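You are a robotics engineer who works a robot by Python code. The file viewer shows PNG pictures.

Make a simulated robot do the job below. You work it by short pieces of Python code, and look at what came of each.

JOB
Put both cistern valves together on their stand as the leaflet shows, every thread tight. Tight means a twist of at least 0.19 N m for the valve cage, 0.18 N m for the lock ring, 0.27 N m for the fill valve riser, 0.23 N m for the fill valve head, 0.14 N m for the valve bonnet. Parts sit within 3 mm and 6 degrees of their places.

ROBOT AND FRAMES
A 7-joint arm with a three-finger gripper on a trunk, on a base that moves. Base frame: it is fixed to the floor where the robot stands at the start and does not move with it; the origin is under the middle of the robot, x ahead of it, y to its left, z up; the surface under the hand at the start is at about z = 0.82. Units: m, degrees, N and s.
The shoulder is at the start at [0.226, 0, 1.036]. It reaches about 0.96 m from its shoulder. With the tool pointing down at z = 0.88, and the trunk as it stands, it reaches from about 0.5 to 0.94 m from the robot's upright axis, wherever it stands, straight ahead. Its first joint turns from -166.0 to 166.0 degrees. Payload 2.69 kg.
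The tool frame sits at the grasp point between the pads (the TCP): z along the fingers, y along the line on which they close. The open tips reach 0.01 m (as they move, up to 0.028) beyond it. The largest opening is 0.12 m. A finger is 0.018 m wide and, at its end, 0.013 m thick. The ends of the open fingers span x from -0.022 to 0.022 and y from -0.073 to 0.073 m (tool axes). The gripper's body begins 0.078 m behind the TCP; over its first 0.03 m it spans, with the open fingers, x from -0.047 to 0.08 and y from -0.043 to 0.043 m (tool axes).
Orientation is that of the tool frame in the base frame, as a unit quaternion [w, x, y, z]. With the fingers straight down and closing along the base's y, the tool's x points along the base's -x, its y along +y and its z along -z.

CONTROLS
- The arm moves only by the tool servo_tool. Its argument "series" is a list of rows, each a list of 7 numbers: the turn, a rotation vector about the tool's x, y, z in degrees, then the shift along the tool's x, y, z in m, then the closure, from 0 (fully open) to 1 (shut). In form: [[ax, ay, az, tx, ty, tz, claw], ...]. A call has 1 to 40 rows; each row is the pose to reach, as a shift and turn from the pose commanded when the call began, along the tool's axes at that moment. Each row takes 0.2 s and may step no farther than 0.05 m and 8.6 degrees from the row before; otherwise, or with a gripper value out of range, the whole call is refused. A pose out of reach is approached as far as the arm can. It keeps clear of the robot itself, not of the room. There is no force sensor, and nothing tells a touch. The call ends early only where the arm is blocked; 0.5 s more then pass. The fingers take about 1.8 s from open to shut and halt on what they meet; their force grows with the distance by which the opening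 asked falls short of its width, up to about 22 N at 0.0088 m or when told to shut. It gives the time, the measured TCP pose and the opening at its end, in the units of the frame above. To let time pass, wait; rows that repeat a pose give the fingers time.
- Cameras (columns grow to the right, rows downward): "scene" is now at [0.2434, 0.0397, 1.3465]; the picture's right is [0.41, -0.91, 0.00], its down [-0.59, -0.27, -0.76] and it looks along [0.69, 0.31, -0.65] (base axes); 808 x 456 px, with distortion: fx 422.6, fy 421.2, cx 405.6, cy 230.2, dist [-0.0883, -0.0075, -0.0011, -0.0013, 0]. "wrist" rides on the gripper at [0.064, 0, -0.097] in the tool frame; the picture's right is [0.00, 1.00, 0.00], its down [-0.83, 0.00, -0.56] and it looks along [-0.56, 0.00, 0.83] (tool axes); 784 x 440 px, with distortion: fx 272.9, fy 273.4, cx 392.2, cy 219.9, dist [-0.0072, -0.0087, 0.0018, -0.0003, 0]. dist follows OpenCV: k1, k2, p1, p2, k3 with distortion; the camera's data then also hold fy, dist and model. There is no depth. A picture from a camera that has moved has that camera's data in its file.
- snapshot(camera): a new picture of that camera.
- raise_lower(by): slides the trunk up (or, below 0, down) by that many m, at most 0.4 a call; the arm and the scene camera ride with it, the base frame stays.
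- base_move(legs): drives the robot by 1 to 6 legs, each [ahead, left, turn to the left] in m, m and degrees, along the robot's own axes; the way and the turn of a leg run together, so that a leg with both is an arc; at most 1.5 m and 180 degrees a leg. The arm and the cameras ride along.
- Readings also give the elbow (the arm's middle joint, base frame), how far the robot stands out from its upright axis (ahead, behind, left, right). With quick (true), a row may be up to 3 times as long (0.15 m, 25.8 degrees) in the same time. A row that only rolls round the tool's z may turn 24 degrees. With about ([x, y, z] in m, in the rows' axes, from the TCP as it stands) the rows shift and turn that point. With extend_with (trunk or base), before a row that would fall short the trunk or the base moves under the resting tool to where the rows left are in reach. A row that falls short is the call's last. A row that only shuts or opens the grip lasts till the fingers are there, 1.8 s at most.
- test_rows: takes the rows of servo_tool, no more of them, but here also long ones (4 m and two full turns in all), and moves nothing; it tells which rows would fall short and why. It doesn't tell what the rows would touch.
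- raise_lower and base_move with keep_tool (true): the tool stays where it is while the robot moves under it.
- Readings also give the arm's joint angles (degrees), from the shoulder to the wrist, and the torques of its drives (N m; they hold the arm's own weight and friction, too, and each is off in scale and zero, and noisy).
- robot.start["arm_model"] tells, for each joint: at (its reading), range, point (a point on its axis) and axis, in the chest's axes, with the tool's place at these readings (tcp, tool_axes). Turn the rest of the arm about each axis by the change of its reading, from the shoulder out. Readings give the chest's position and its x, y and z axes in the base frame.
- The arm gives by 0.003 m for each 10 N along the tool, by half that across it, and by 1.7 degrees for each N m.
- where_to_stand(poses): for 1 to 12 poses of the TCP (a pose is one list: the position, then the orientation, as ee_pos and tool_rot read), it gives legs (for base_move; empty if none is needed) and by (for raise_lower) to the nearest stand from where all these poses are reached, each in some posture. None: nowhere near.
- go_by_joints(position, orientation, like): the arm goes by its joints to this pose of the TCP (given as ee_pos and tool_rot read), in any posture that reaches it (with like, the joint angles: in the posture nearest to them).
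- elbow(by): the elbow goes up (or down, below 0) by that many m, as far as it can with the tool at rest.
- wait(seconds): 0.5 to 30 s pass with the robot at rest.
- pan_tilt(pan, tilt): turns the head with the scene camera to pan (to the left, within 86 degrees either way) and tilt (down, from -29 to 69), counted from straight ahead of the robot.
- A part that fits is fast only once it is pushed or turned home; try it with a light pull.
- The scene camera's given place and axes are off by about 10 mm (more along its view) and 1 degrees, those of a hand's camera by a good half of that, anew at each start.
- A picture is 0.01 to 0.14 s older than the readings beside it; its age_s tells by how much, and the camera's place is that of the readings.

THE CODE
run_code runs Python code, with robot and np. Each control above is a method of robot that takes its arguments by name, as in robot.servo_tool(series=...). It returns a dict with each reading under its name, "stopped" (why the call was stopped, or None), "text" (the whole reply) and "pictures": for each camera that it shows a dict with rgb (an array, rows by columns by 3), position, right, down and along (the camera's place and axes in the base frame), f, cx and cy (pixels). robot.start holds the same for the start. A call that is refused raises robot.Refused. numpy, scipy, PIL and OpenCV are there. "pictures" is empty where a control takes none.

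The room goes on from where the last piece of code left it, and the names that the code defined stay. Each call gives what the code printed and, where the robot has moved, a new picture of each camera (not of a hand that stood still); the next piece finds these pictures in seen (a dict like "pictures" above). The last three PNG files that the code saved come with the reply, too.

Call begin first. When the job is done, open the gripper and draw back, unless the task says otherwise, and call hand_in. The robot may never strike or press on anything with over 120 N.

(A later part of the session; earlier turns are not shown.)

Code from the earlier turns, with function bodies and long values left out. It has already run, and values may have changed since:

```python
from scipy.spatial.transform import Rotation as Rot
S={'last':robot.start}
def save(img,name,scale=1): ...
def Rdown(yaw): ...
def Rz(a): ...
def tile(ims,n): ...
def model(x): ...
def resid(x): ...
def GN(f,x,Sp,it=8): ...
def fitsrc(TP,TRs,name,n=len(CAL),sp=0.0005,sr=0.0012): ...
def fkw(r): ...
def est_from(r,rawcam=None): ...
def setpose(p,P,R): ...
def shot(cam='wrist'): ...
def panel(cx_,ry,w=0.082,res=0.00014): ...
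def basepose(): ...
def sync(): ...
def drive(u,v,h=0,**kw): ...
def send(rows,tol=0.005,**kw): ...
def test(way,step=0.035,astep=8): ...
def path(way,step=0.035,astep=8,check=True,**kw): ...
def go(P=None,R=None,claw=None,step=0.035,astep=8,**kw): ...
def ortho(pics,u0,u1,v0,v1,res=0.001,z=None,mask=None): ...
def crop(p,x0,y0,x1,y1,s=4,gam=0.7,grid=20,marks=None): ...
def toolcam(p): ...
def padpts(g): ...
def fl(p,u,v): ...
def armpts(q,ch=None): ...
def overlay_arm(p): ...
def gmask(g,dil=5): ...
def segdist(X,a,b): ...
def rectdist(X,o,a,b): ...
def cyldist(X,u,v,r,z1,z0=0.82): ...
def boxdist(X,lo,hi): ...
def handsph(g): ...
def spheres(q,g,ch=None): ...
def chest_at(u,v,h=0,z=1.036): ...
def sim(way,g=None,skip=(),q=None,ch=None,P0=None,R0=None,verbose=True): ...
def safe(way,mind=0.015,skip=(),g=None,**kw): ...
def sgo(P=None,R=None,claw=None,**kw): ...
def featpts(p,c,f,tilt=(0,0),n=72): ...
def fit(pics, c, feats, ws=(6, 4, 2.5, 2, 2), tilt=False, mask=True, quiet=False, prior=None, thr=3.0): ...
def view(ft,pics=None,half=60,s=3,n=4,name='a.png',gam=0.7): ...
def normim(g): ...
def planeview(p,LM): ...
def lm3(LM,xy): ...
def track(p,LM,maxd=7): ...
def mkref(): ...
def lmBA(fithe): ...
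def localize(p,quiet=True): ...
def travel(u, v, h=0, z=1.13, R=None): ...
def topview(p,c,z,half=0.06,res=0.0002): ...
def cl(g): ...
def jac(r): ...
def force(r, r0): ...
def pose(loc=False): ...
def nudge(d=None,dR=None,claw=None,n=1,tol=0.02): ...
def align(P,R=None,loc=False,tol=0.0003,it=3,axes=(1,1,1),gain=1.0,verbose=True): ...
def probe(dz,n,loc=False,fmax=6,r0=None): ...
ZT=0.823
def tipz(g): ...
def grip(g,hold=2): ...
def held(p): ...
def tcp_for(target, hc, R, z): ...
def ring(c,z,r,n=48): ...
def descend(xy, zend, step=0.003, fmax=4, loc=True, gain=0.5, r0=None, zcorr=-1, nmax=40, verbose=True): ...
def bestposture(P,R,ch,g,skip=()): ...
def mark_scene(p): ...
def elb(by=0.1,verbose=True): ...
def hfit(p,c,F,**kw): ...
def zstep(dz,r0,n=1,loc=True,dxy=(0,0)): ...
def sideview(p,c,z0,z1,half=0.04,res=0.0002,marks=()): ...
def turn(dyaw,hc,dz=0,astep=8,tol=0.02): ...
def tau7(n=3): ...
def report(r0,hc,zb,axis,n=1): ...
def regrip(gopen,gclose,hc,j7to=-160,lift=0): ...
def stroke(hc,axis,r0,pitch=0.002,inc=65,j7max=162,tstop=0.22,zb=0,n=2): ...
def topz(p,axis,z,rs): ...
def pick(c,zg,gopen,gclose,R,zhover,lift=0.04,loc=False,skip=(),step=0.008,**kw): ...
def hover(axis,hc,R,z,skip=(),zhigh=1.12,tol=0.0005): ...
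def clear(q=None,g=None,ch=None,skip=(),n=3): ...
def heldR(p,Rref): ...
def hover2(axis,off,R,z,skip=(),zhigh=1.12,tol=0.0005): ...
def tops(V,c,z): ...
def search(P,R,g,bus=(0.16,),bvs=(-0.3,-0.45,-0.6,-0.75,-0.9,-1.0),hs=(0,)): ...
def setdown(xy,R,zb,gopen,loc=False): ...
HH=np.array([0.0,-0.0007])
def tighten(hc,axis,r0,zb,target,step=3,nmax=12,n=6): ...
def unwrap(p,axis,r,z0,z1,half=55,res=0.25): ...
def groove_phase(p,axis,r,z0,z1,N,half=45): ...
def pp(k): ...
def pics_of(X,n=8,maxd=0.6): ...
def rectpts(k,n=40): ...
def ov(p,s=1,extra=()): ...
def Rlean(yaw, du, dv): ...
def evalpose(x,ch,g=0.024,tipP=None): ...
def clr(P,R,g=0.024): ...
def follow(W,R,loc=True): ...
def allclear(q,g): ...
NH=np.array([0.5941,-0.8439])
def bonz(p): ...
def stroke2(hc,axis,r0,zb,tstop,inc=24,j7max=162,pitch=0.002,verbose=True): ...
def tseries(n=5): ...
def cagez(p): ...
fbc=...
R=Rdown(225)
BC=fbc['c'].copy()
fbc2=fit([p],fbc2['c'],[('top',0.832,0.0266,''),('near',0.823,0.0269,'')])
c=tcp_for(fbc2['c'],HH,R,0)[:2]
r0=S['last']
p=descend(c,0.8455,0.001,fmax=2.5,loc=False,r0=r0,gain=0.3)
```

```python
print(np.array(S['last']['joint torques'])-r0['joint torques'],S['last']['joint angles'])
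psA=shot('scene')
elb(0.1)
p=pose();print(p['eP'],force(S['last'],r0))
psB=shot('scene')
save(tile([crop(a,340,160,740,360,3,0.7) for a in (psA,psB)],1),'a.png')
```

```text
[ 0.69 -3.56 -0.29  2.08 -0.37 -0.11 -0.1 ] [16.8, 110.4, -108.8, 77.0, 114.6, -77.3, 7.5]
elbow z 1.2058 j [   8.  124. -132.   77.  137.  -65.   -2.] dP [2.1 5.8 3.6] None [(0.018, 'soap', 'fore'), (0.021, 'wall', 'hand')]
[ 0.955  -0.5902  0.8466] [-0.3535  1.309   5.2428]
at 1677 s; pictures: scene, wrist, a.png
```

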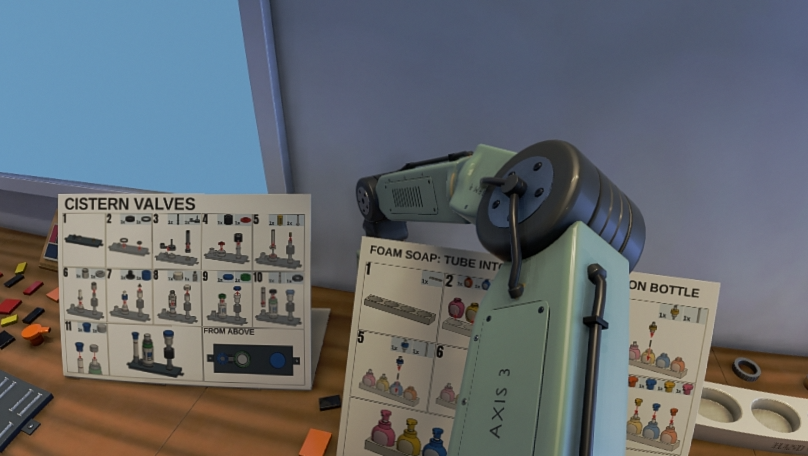

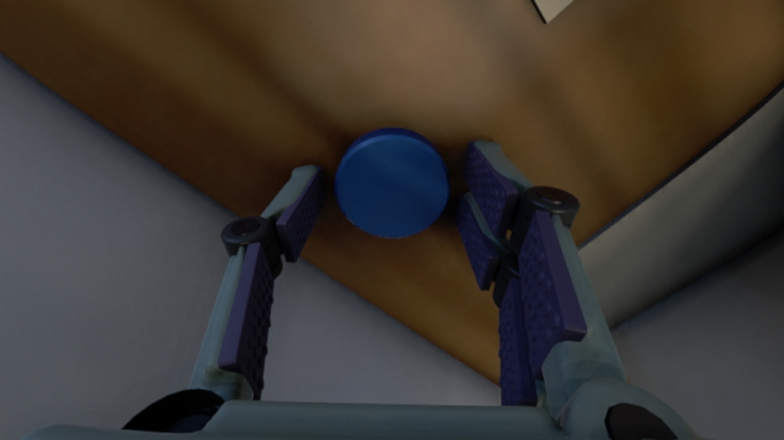

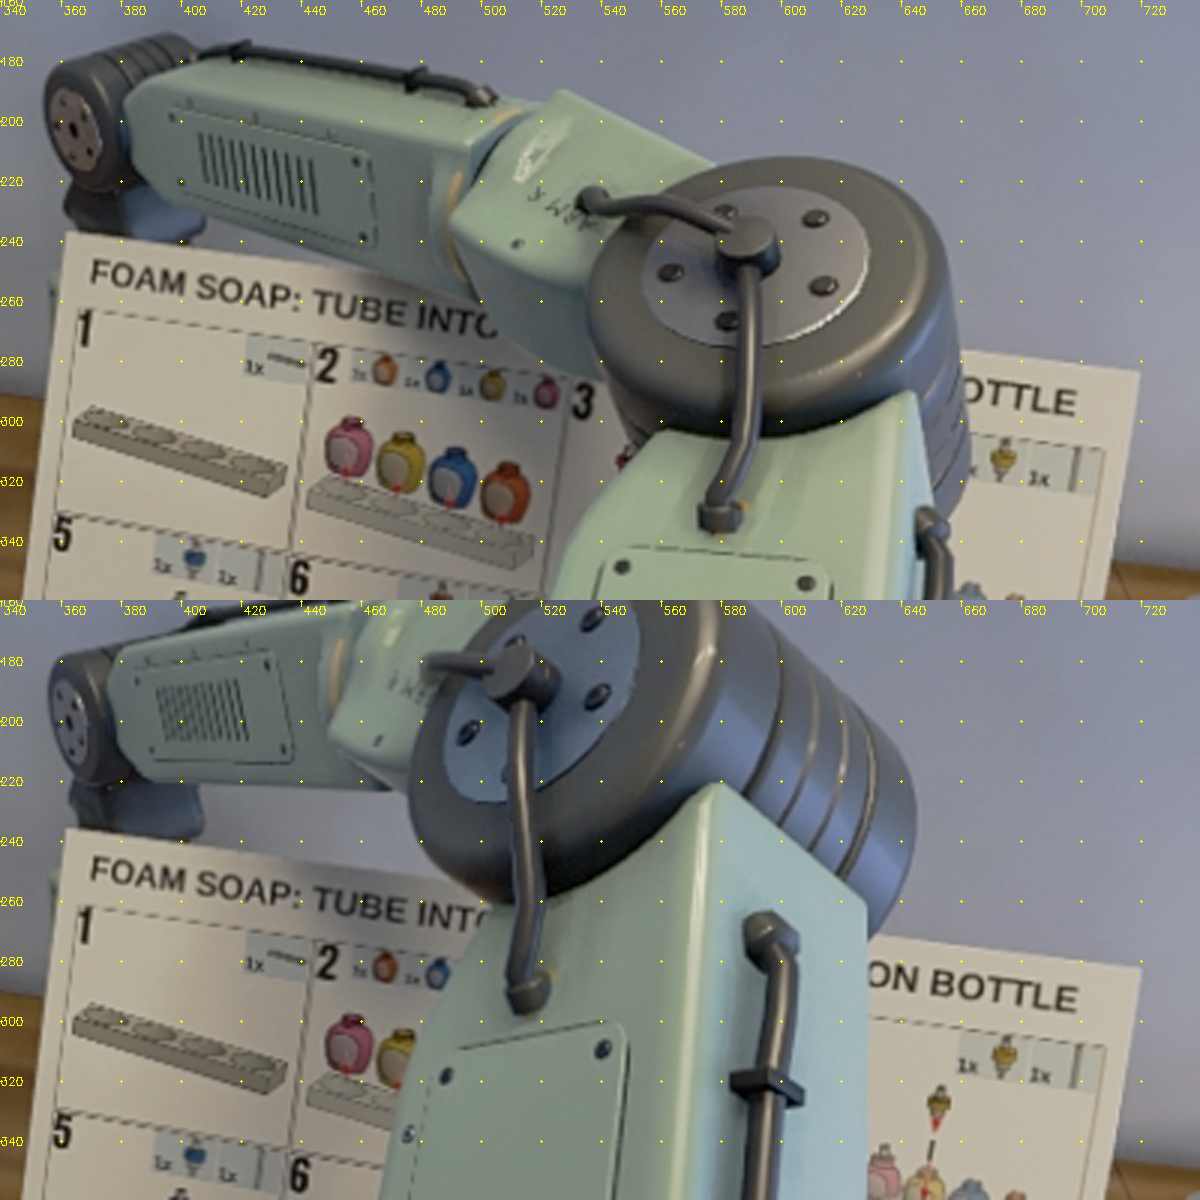

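```python
nudge([0,0,0.0042]);p=pose();print(p['eP'],clear(n=1))
elb(0.1);p=pose();print(p['eP'])
if p['eP'][2]<0.8478: nudge([0,0,0.8485-p['eP'][2]]);p=pose();print(p['eP'],clear(n=1))
if p['eP'][2]>0.8500: nudge([0,0,0.8488-p['eP'][2]]);p=pose();print(p['eP'],clear(n=1))
grip(0.043);p0=pose();print(p0['eP'],clear(n=1))
nudge([-0.001,0,0.02],n=2);elb(0.1);p=pose();zbK=ZT-p0['eP'][2]
hk=hfit(p,HH,[('top',zbK+0.009,0.0266,'z'),('near',zbK,0.0269,'')],ws=(4,3,2,2));view(hk,half=75,s=5)
```

```text
[ 0.9548 -0.5902  0.8468] [(0.018, 'soap', 'fore')]
elbow z 1.2053 j [   9.  123. -131.   77.  136.  -66.   -1.] dP [2.9 5.5 0.5] None [(0.019, 'soap', 'fore'), (0.021, 'wall', 'hand')]
[ 0.9552 -0.5906  0.8475]
[ 0.9553 -0.5901  0.848 ] [(0.018, 'soap', 'fore')]
gap 0.052
[ 0.9553 -0.59    0.848 ] [(0.018, 'soap', 'fore')]
elbow z 1.2098 j [  11.  124. -126.   77.  134.  -69.   -0.] dP [ 1.   4.7 -0.1] None [(0.023, 'wall', 'hand'), (0.03, 'soap', 'fore')]
c [ 0.0007 -0.0003] tilt  [('top', np.float64(-0.0169), 0.0266), ('near', np.float64(-0.025), 0.0269)] med px 0.39 n 107
at 1681 s; pictures: scene, wrist, a.png
```

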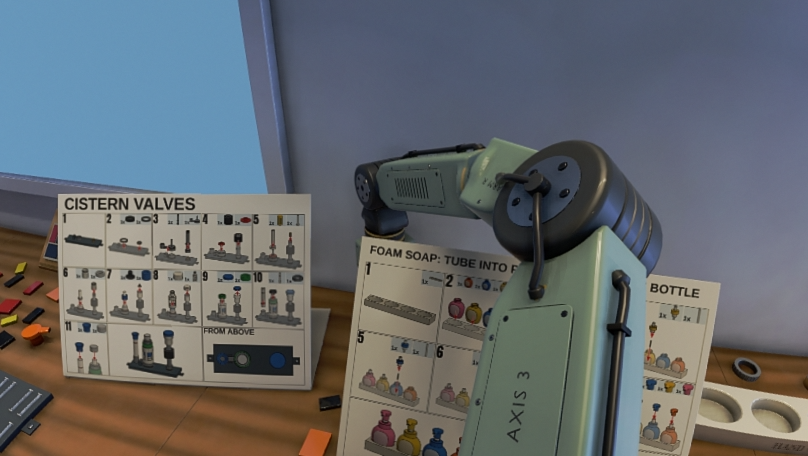

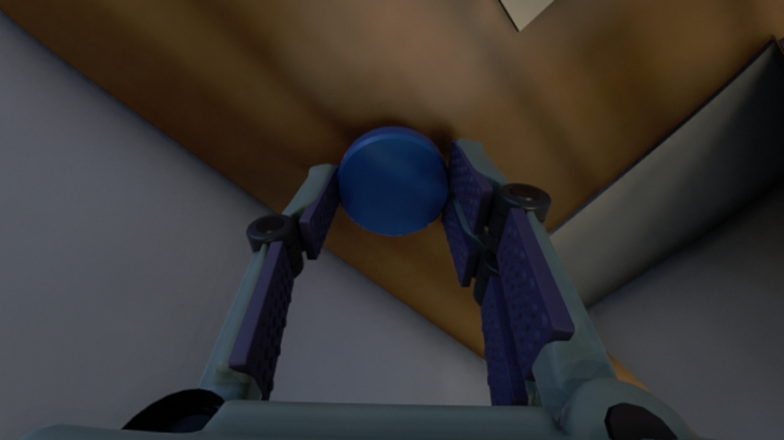

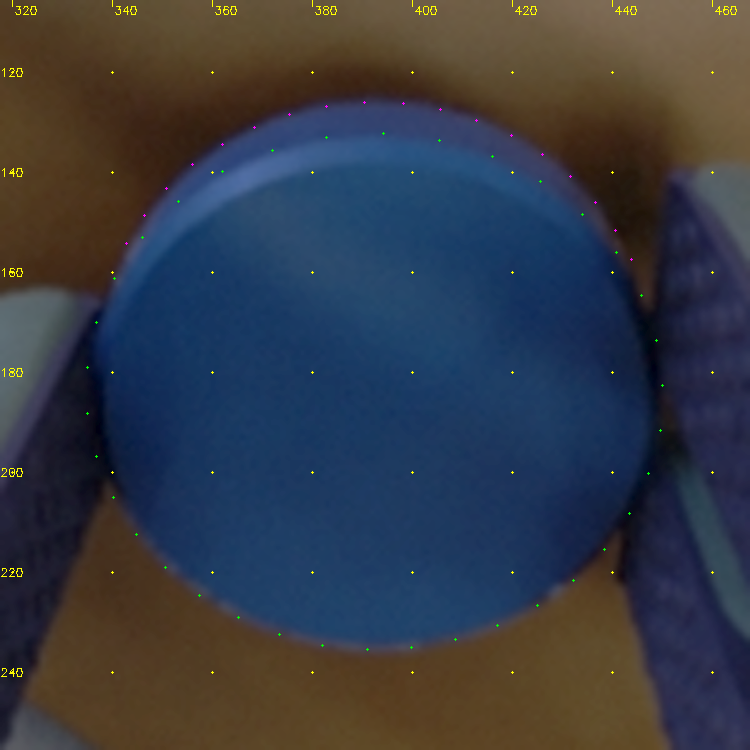

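```python
for z in (0.93,1.02,1.14):
    sgo([0.948,-0.593,z],R,mind=0.012,tol=0.008);elb(0.1)
sgo([0.74,-0.66,1.14],Rdown(180),tol=0.008)
travel(0.03,-0.95,R=Rdown(180))
S['last']=robot.pan_tilt(pan=12,tilt=36)
V=[]
for yaw in (150,225):
    R=Rdown(yaw);P=np.r_[NH-R[:2,0]*0.045,1.065]
    safe([([P[0],P[1],1.09],R,None),(P,None,None)],skip=('fill',),tol=0.008);V.append(pose(True))
fbt=fit(V,NH,[('top',1.0268,0.0226,'r')],ws=(3,2,2));view(fbt,half=70,s=4)
hk=hfit(V,HH,[('top',zbK+0.0075,0.0266,'z'),('near',zbK,0.0267,'z'),('top',zbK+0.009,0.025,'z')],ws=(2,2,1.5));view(hk,half=75,s=4,name='b.png')
```

```text
elbow z 1.2171 j [  14.  124. -116.   75.  130.  -78.    2.] dP [0.2 4.5 1. ] None [(0.027, 'wall', 'wrist'), (0.048, 'fill', 'upper')]
elbow z 1.2201 j [  15.  124. -104.   66.  126.  -92.    2.] dP [ 1.   6.  -0.4] None [(0.027, 'wall', 'hand'), (0.05, 'fill', 'upper')]
elbow z 1.2227 j [   6.  122.  -89.   45.  114. -113.   -3.] dP [1.  4.2 0.1] None [(0.027, 'wall', 'hand'), (0.057, 'fill', 'upper')]
t 1690.6 P [ 0.609  -0.8557  1.1302] yaw 179.9 zax [-0.001  0.003 -1.   ] gap 0.052 stop None
   j [46.1, 117.7, -56.2, 103.8, 127.8, -111.4, 72.5] tau [0.44, 13.26, 8.31, -3.97, 0.43, -0.03, 0.08] base [ 0.026 -0.942] -1.5 elb [ 0.481 -1.158  1.215] trunk [-0.605, 0.008]
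c [ 0.5939 -0.8443] tilt  [('top', 1.0268, np.float64(0.0227))] med px 0.36 n 138
c [ 0.0004 -0.0005] tilt  [('top', np.float64(-0.018), 0.0266), ('near', np.float64(-0.0262), 0.0267), ('top', np.float64(-0.0158), 0.025)] med px 0.29 n 301
at 1696 s; pictures: scene, wrist, a.png, b.png
```

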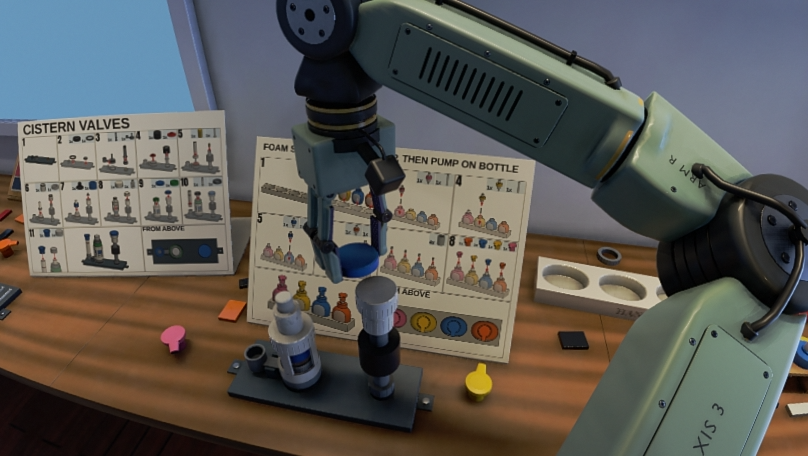

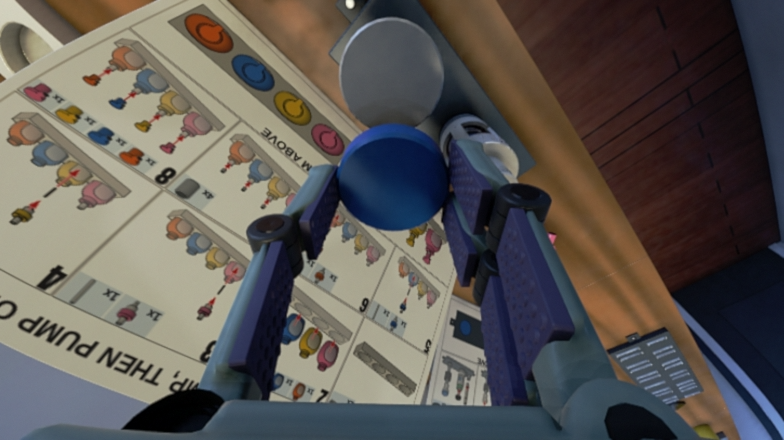

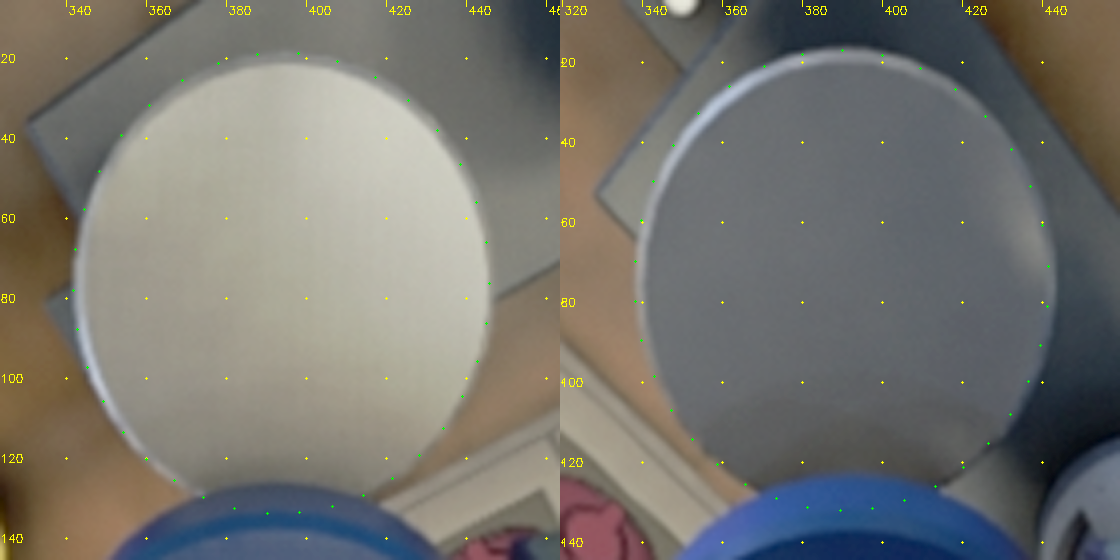

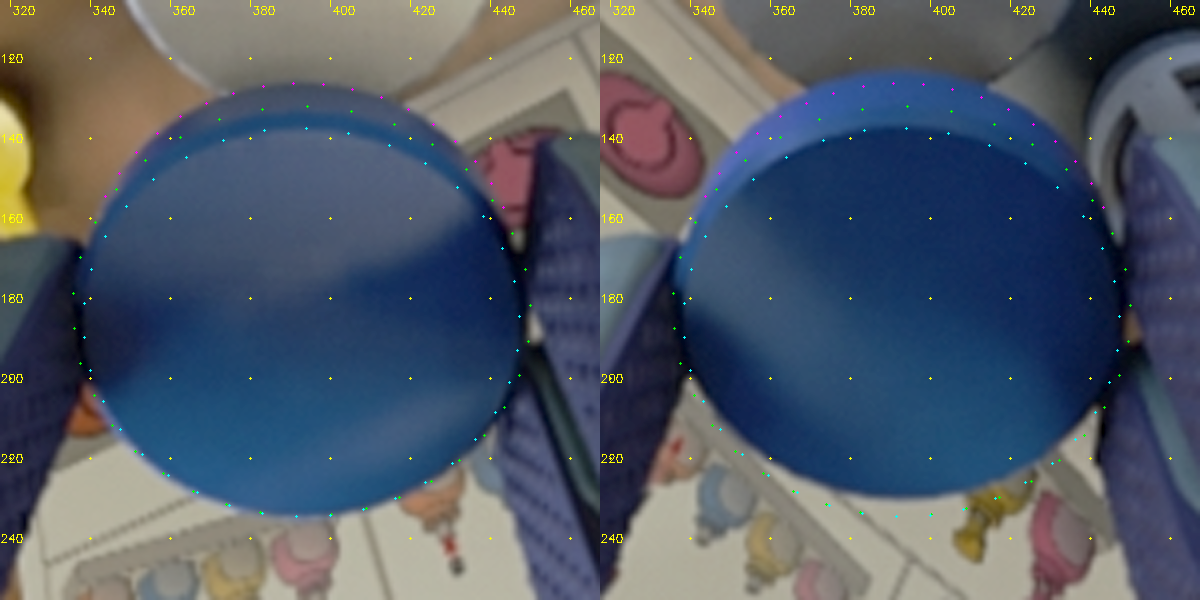

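```python
pn=pose(True);S['ztilt']=-0.021
F_=[('far',-0.0175,0.0264,''),('near',-0.0255,0.0264,''),('near',-0.016,0.025,'')]
fs_=[hfit(a,HH,F_,ws=(5,3,2,1.5),tilt=True) for a in (p,V[0],V[1],pn)]
save(tile([view(f,half=70,s=4,name=None) for f in fs_],2),'a.png')
ps=shot('scene');save(crop(ps,300,200,420,320,8,0.6),'b.png');print(S['last']['finger_gap'],[a['gap'] for a in (p,V[0],V[1],pn)])
```

```text
c [ 0.0012 -0.0007] tilt [ 5.2 -3.4] [('far', -0.0175, 0.0264), ('near', -0.0255, 0.0264), ('near', -0.016, 0.025)] med px 0.24 n 108
c [ 0.0005 -0.0006] tilt [-0.7  0.3] [('far', -0.0175, 0.0264), ('near', -0.0255, 0.0264), ('near', -0.016, 0.025)] med px 0.20 n 109
c [ 0.002  -0.0004] tilt [-5.8 -0.7] [('far', -0.0175, 0.0264), ('near', -0.0255, 0.0264), ('near', -0.016, 0.025)] med px 0.35 n 109
c [ 0.002  -0.0004] tilt [-5.9 -0.6] [('far', -0.0175, 0.0264), ('near', -0.0255, 0.0264), ('near', -0.016, 0.025)] med px 0.31 n 110
0.052 [0.052, 0.052, 0.052, 0.052]
at 1696 s; pictures: a.png, b.png
```

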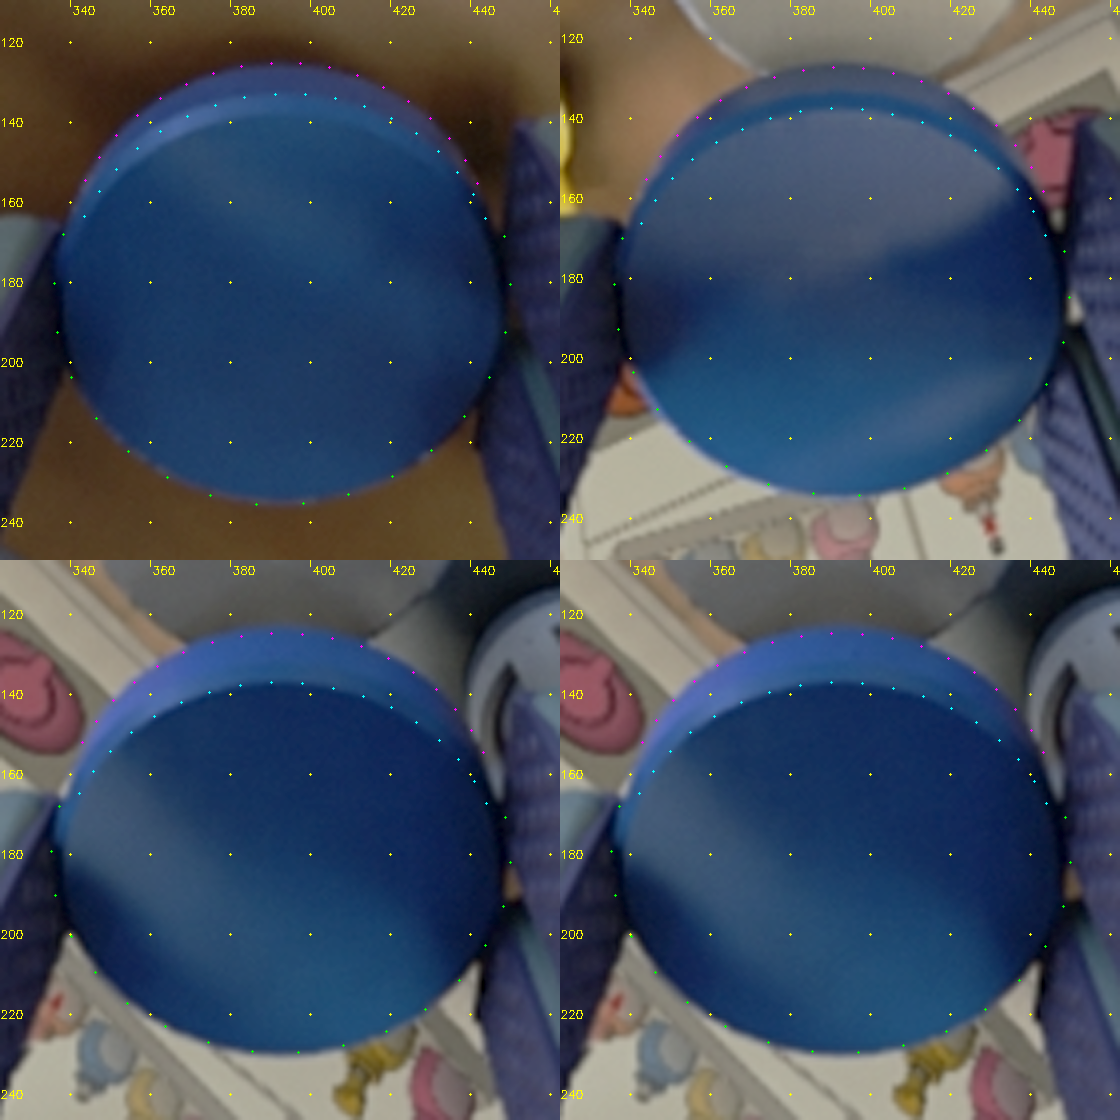

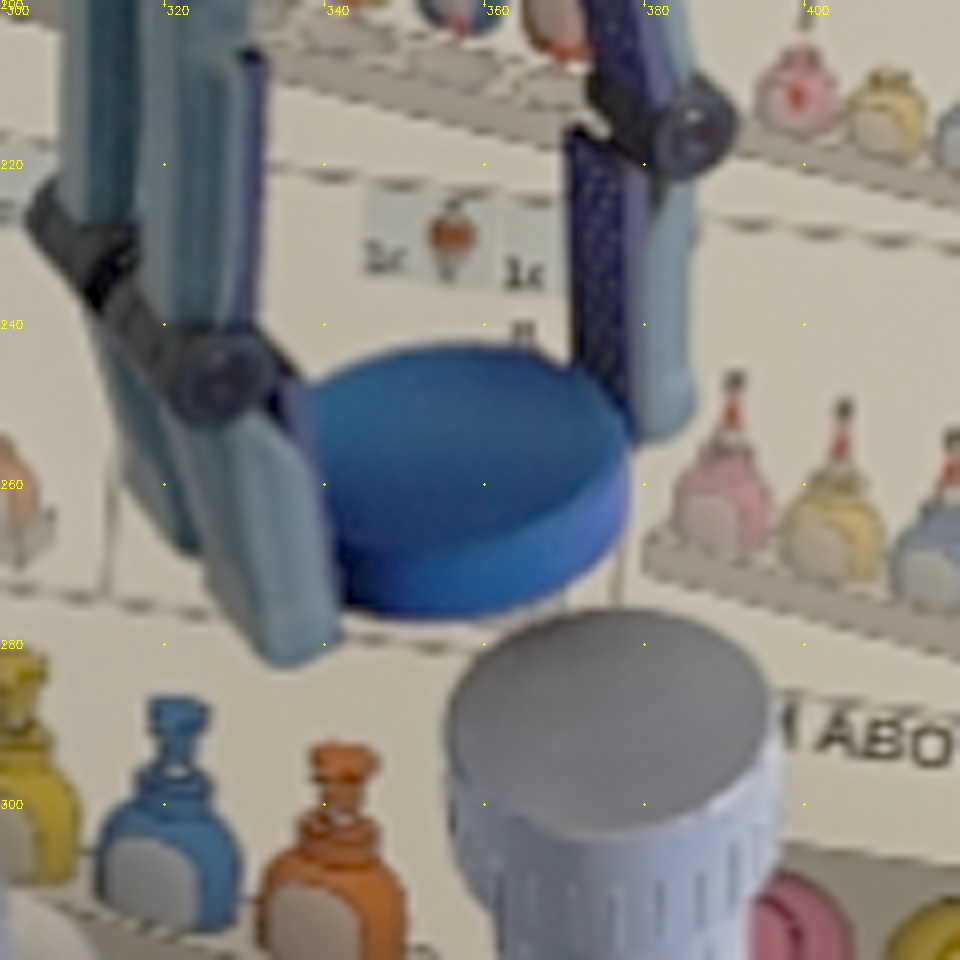

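```python
Mh=np.diag([1.,-1,-1])
def level(f,yaw,zb):
    tl=f['tilt'];Rt=Rot.from_rotvec([-tl[1],tl[0],0]).as_matrix()
    Rh=Rz(yaw)@Rt.T;b=np.r_[f['c'],S['ztilt']]+Rt@[0,0,zb-S['ztilt']]
    return Rh@Mh,Rh@b
R,ob=level(fs_[3],225,-0.0255);print(ob)
NB=np.array([0.5940,-0.8441])
P=np.r_[NB,1.0268+0.008]-ob
go([P[0],P[1],P[2]+0.004],R,step=0.01,astep=3);go(P,step=0.004)
p=align(P,R,loc=True,gain=0.7,it=2,tol=0.0004)
f_=hfit(p,fs_[3]['c'],F_,ws=(4,3,2,1.5),tilt=True);view(f_,half=75,s=5)
ps=shot('scene');save(crop(ps,310,210,430,330,8,0.6),'b.png')
```

```text
[-0.0003  0.0006 -0.0256]
  align err [0.6  0.04 1.42] 0.11 nloc 192
  align err [0.83 0.09 0.51] 0.11 nloc 191
  align err [-0.16 -0.18  0.47] 0.11 nloc 193
c [ 0.0019 -0.0005] tilt [-5.5 -0.3] [('far', -0.0175, 0.0264), ('near', -0.0255, 0.0264), ('near', -0.016, 0.025)] med px 0.28 n 109
at 1699 s; pictures: scene, wrist, a.png, b.png
```

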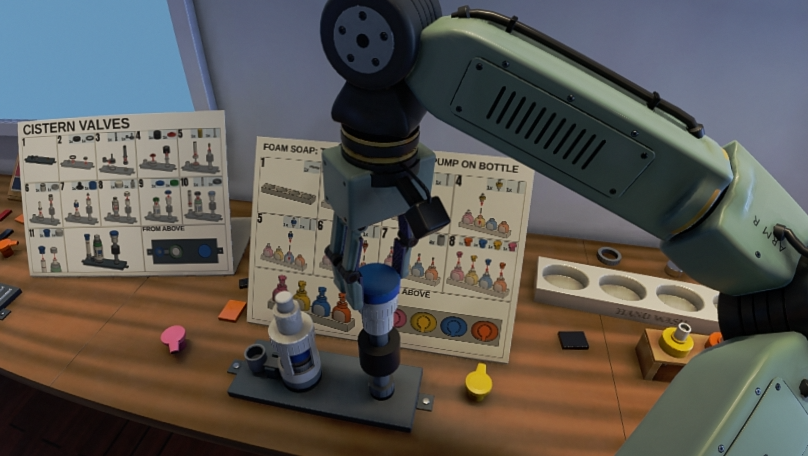

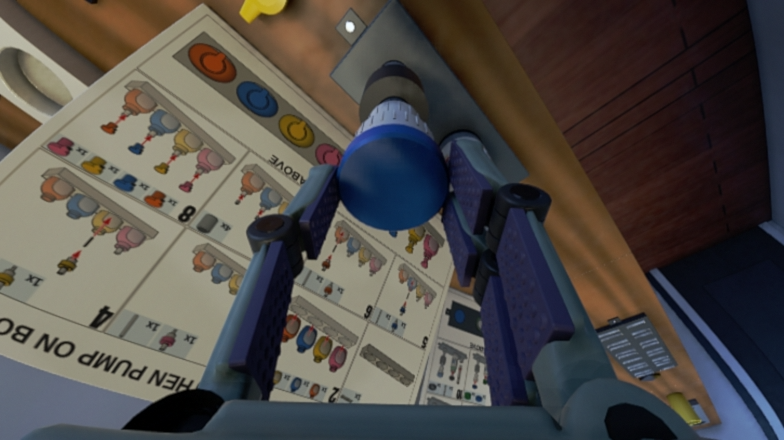

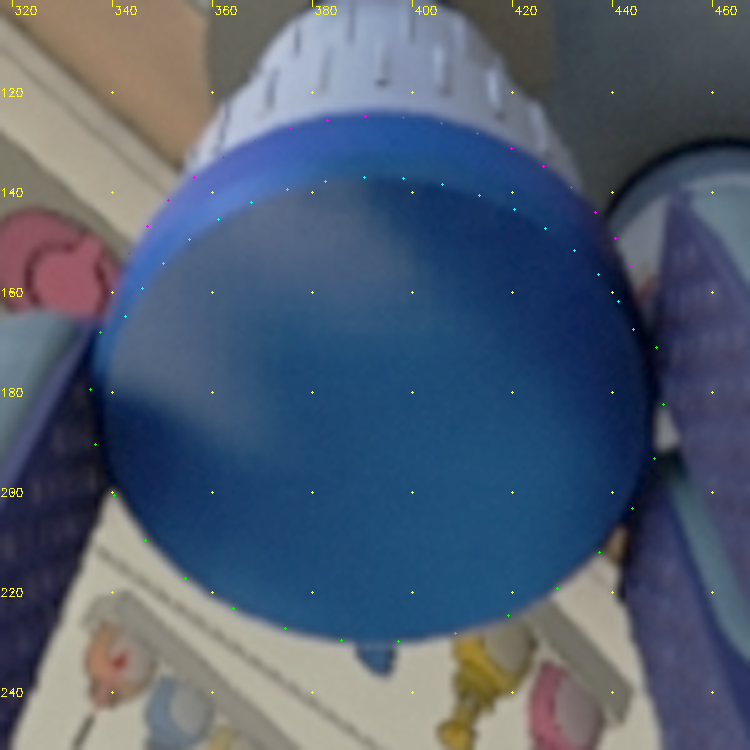

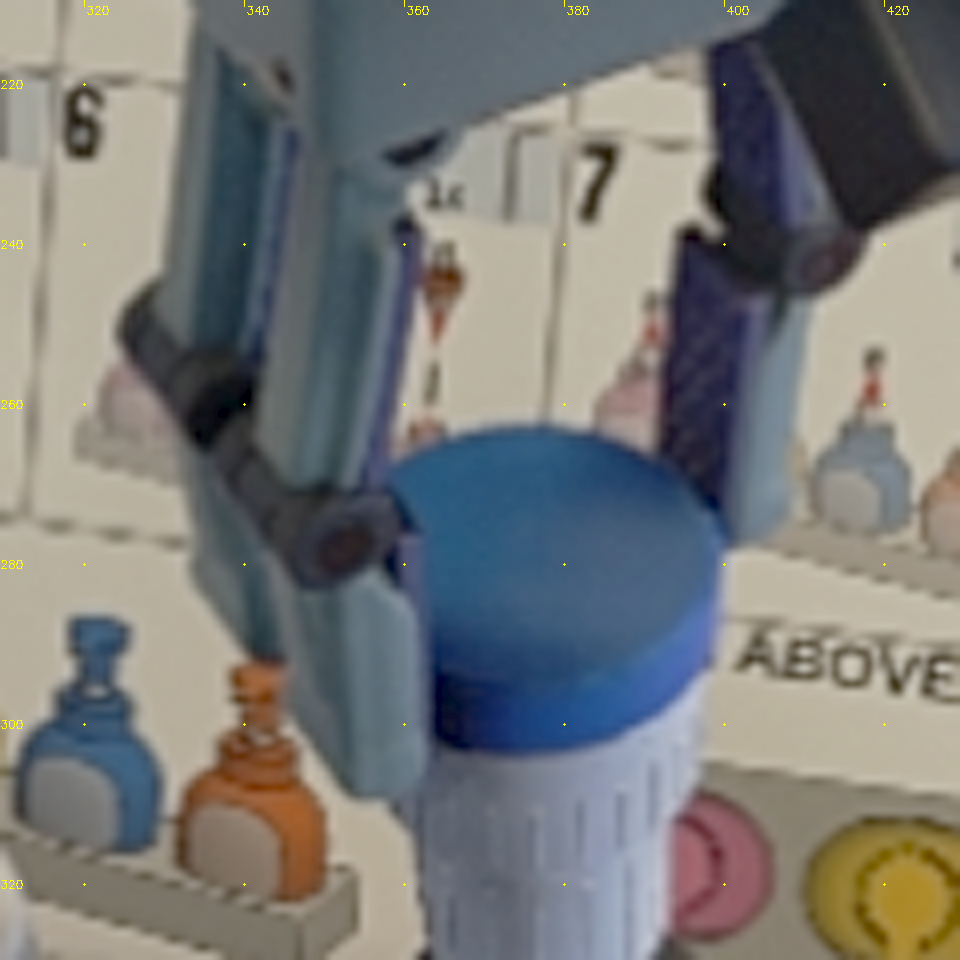

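```python
r0=S['last']
p=descend(P[:2],1.018-ob[2],0.0012,fmax=4,loc=True,gain=0.5,r0=r0,zcorr=1.026-ob[2])
print('cap bottom',p['eP'][2]+ob[2])
f_=hfit(p,fs_[3]['c'],F_,ws=(4,3,2,1.5),tilt=True);view(f_,half=75,s=5)
ps=shot('scene');save(crop(ps,310,220,430,340,8,0.6),'b.png')
```

```text
z 1.0588 xy err [0.2 0.2] lag [-0.8  0.2 -1.8] F [-0.1 -0.6  1.4] n 193
z 1.0577 xy err [0.2 0.2] lag [-0.6  0.2 -1.7] F [ 0.1 -0.5  0.9] n 190
z 1.0563 xy err [0.2 0. ] lag [-0.5  0.2 -1.8] F [ 0.3 -0.6  0.6] n 195
z 1.0553 xy err [ 0.1 -0. ] lag [-0.5  0.1 -1.6] F [ 0.1 -0.5  1.5] n 194
z 1.0543 xy err [ 0.  -0.1] lag [-0.5  0.1 -1.4] F [-0.4 -0.7  1.5] n 194
z 1.0532 xy err [ 0.  -0.2] lag [-0.5 -0.1 -1.3] F [-0.5 -0.6  0.8] n 195
z 1.0517 xy err [-0.  -0.2] lag [-0.6 -0.2 -1.7] F [-0.  -0.5  1.4] n 192
z 1.0505 xy err [-0.1 -0.2] lag [-0.7 -0.3 -1.6] F [ 0.1 -0.6  1.2] n 193
z 1.0495 xy err [ 0.2 -0.4] lag [-0.3 -0.5 -1.5] F [-1.9  0.8  0.8] n 194
z 1.0490 xy err [ 0.  -0.4] lag [-0.5 -0.5 -0.7] F [-0.2  0.2  2. ] n 192
z 1.0490 xy err [ 0.  -0.5] lag [-0.5 -0.6  0.4] F [-2.  -0.6  4.7] n 192
contact
cap bottom 1.0233830839262494
c [ 0.002  -0.0005] tilt [-5.5 -0.3] [('far', -0.0175, 0.0264), ('near', -0.0255, 0.0264), ('near', -0.016, 0.025)] med px 0.29 n 110
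at 1705 s; pictures: scene, wrist, a.png, b.png
```

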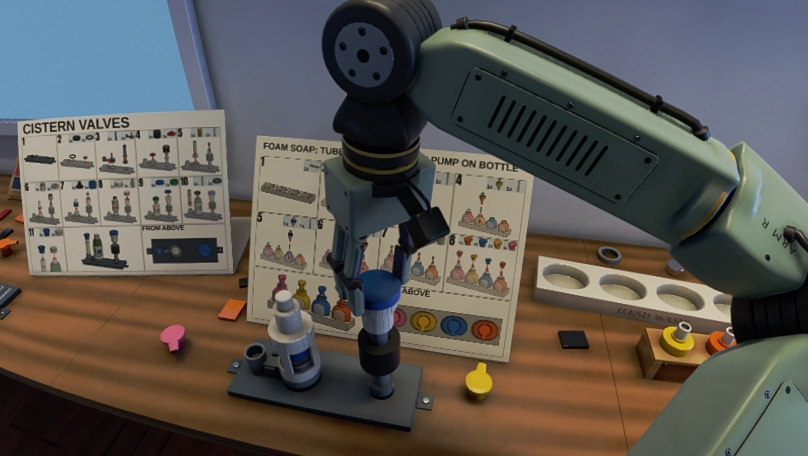

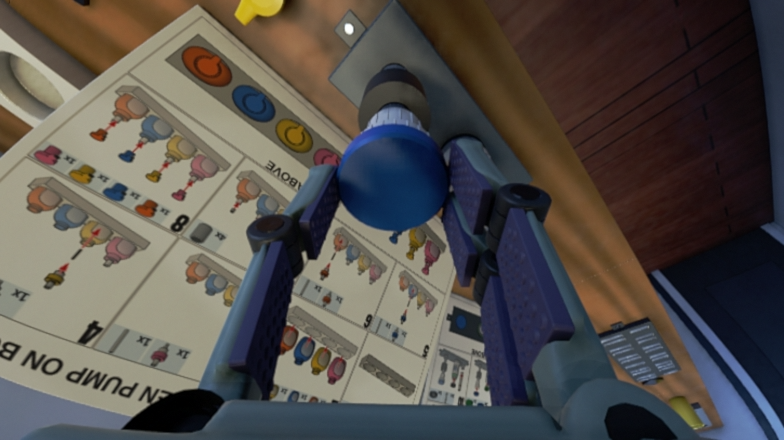

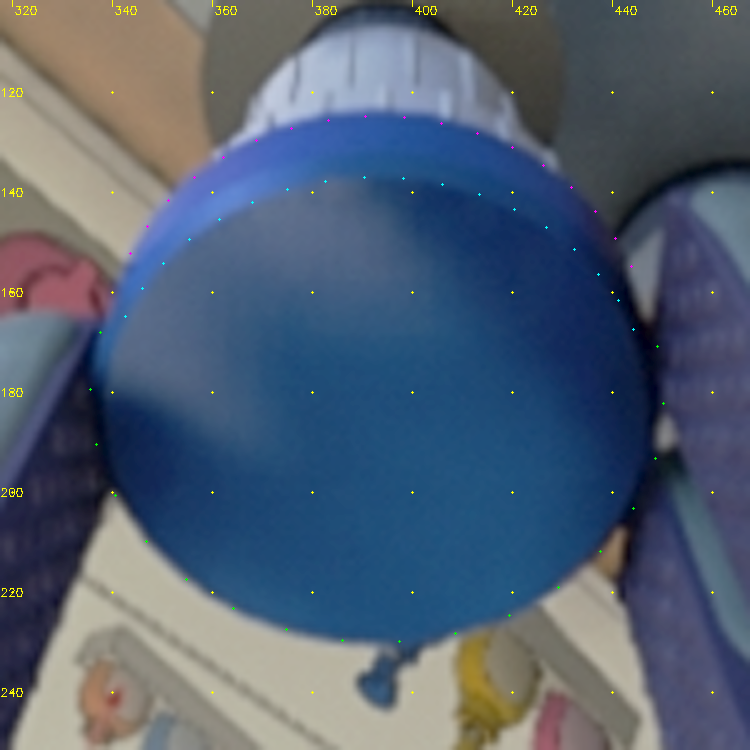

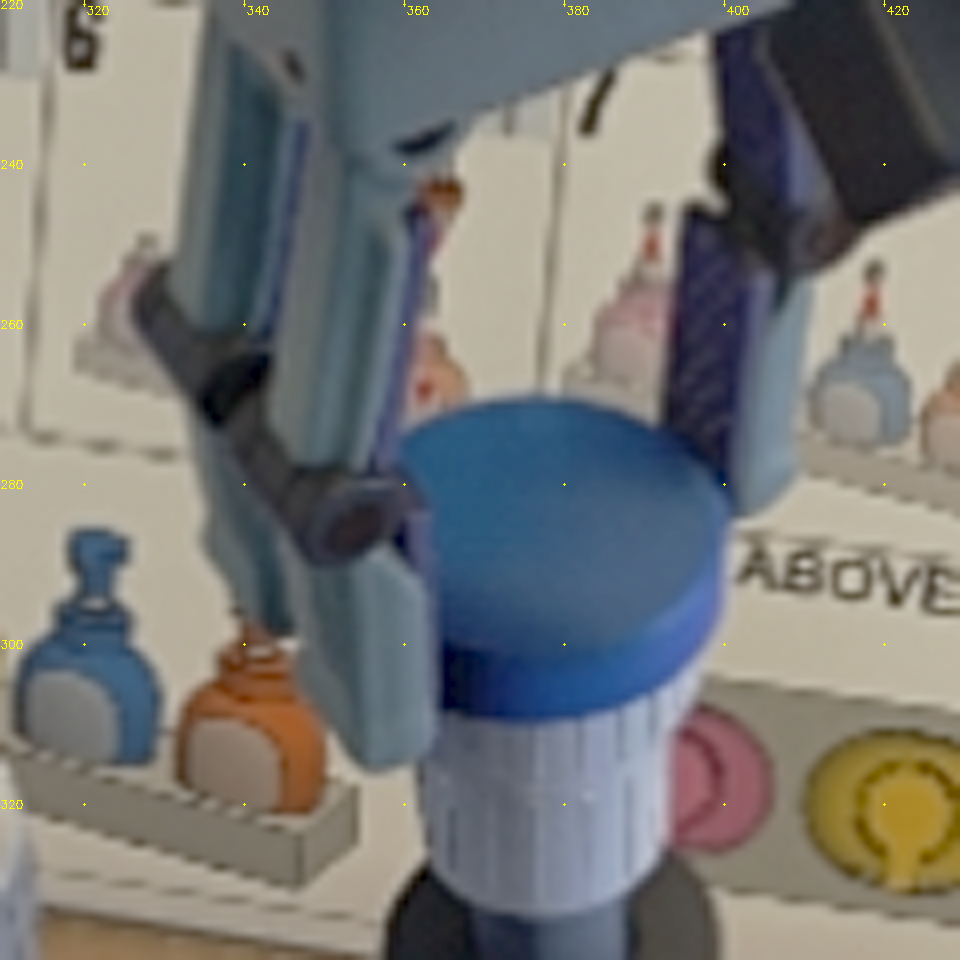

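```python
for i in range(7):
    p=zstep(-0.001,r0,1);f_=hfit(p,fs_[3]['c'],F_,ws=(3,2,1.5),tilt=True)
    if force(S['last'],r0)[2]>17: break
print('cap bottom',p['eP'][2]+ob[2]);view(f_,half=75,s=5)
ps=shot('scene');save(crop(ps,310,220,430,340,8,0.6),'b.png')
```

```text
cmd 1.0475 est [ 0.5943 -0.8451  1.0485] lag [-0.5 -0.5  1. ] F [-0.4 -0.9  8.5] gap 0.052 n 195
c [ 0.0021 -0.0006] tilt [-0.9 -7. ] [('far', -0.0175, 0.0264), ('near', -0.0255, 0.0264), ('near', -0.016, 0.025)] med px 0.32 n 99
cmd 1.0465 est [ 0.5939 -0.845   1.0483] lag [-1.  -0.4  1.8] F [ 2.4 -1.7  7.7] gap 0.052 n 195
c [ 0.0021 -0.0006] tilt [-1.6 -6.7] [('far', -0.0175, 0.0264), ('near', -0.0255, 0.0264), ('near', -0.016, 0.025)] med px 0.34 n 100
cmd 1.0455 est [ 0.5936 -0.8449  1.0484] lag [-1.3 -0.3  2.9] F [ 0.6 -0.5  8.3] gap 0.052 n 193
c [ 0.0021 -0.0006] tilt [-1.1 -6.6] [('far', -0.0175, 0.0264), ('near', -0.0255, 0.0264), ('near', -0.016, 0.025)] med px 0.31 n 96
cmd 1.0445 est [ 0.5937 -0.845   1.0484] lag [-1.2 -0.4  3.9] F [-1.4 -0.7 10.9] gap 0.052 n 194
c [ 0.0021 -0.0006] tilt [-2.2 -6.6] [('far', -0.0175, 0.0264), ('near', -0.0255, 0.0264), ('near', -0.016, 0.025)] med px 0.36 n 100
cmd 1.0435 est [ 0.5936 -0.8449  1.0483] lag [-1.2 -0.3  4.7] F [-2.2 -1.9 17.3] gap 0.052 n 192
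c [ 0.0021 -0.0006] tilt [-1.9 -7. ] [('far', -0.0175, 0.0264), ('near', -0.0255, 0.0264), ('near', -0.016, 0.025)] med px 0.36 n 99
cap bottom 1.0226906992910316
at 1707 s; pictures: scene, wrist, a.png, b.png
```

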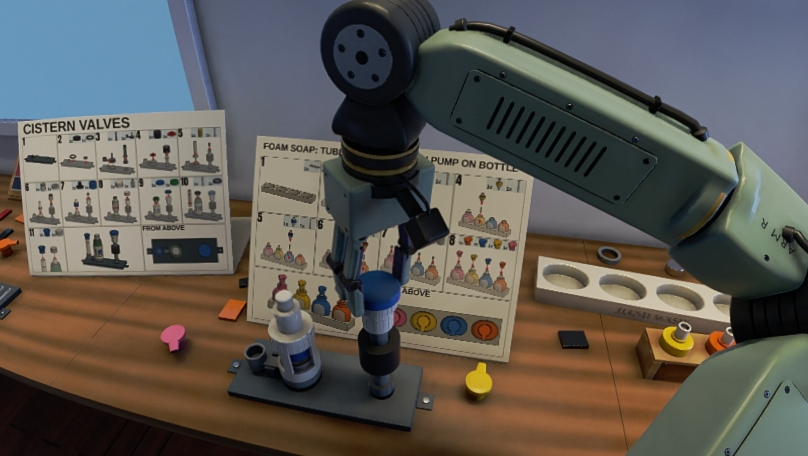

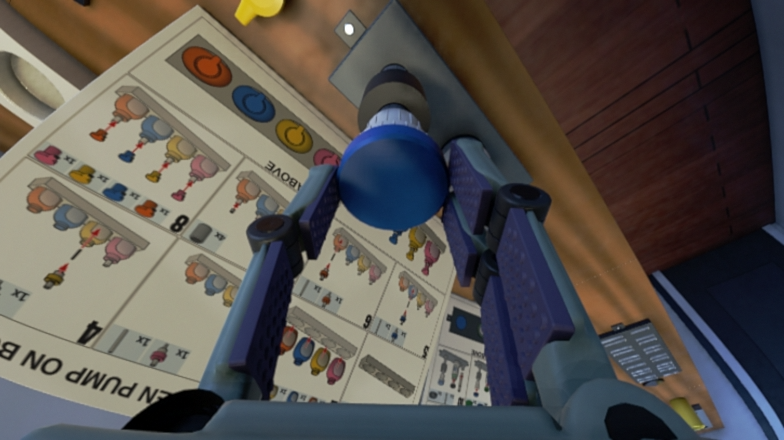

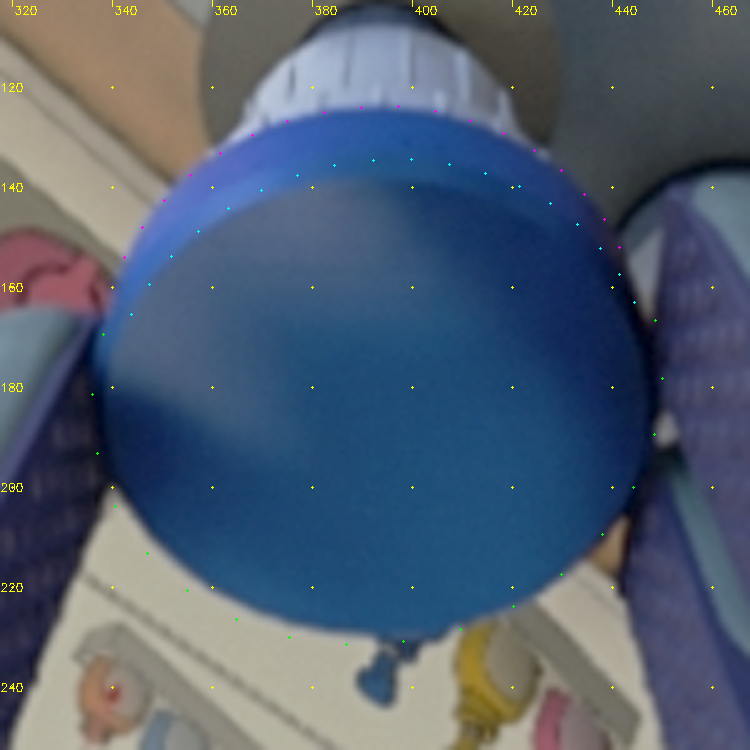

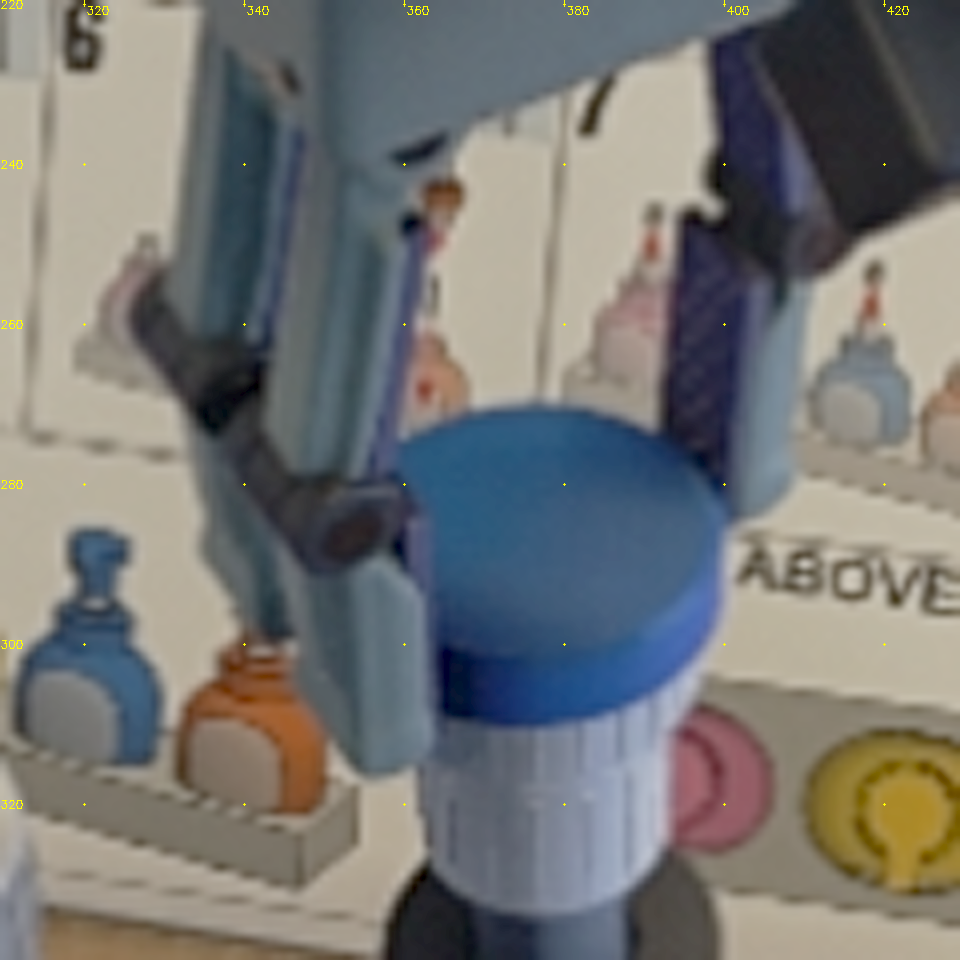

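```python
nudge([0,0,0.0055],n=3);p=pose(True);print(p['eP'],force(S['last'],r0).round(1))
z0=p['eP'][2]
for i in range(4):
    p=zstep(0.0008,r0,1)
    if force(S['last'],r0)[2]<-5 or p['eP'][2]-z0>0.0015: break
```

```text
[ 0.5939 -0.8448  1.0486] [-4.3 -1.3 -0.7]
cmd 1.0498 est [ 0.5939 -0.8448  1.0486] lag [-1.  -0.2 -1.2] F [-2.5 -1.4 -3.9] gap 0.052 n 192
cmd 1.0506 est [ 0.5939 -0.8448  1.0486] lag [-1.  -0.2 -2. ] F [-3.  -1.6 -2.3] gap 0.052 n 193
cmd 1.0514 est [ 0.5939 -0.8448  1.0486] lag [-1.  -0.2 -2.8] F [-2.4 -1.  -6.5] gap 0.052 n 192
at 1709 s; pictures: scene, wrist
```

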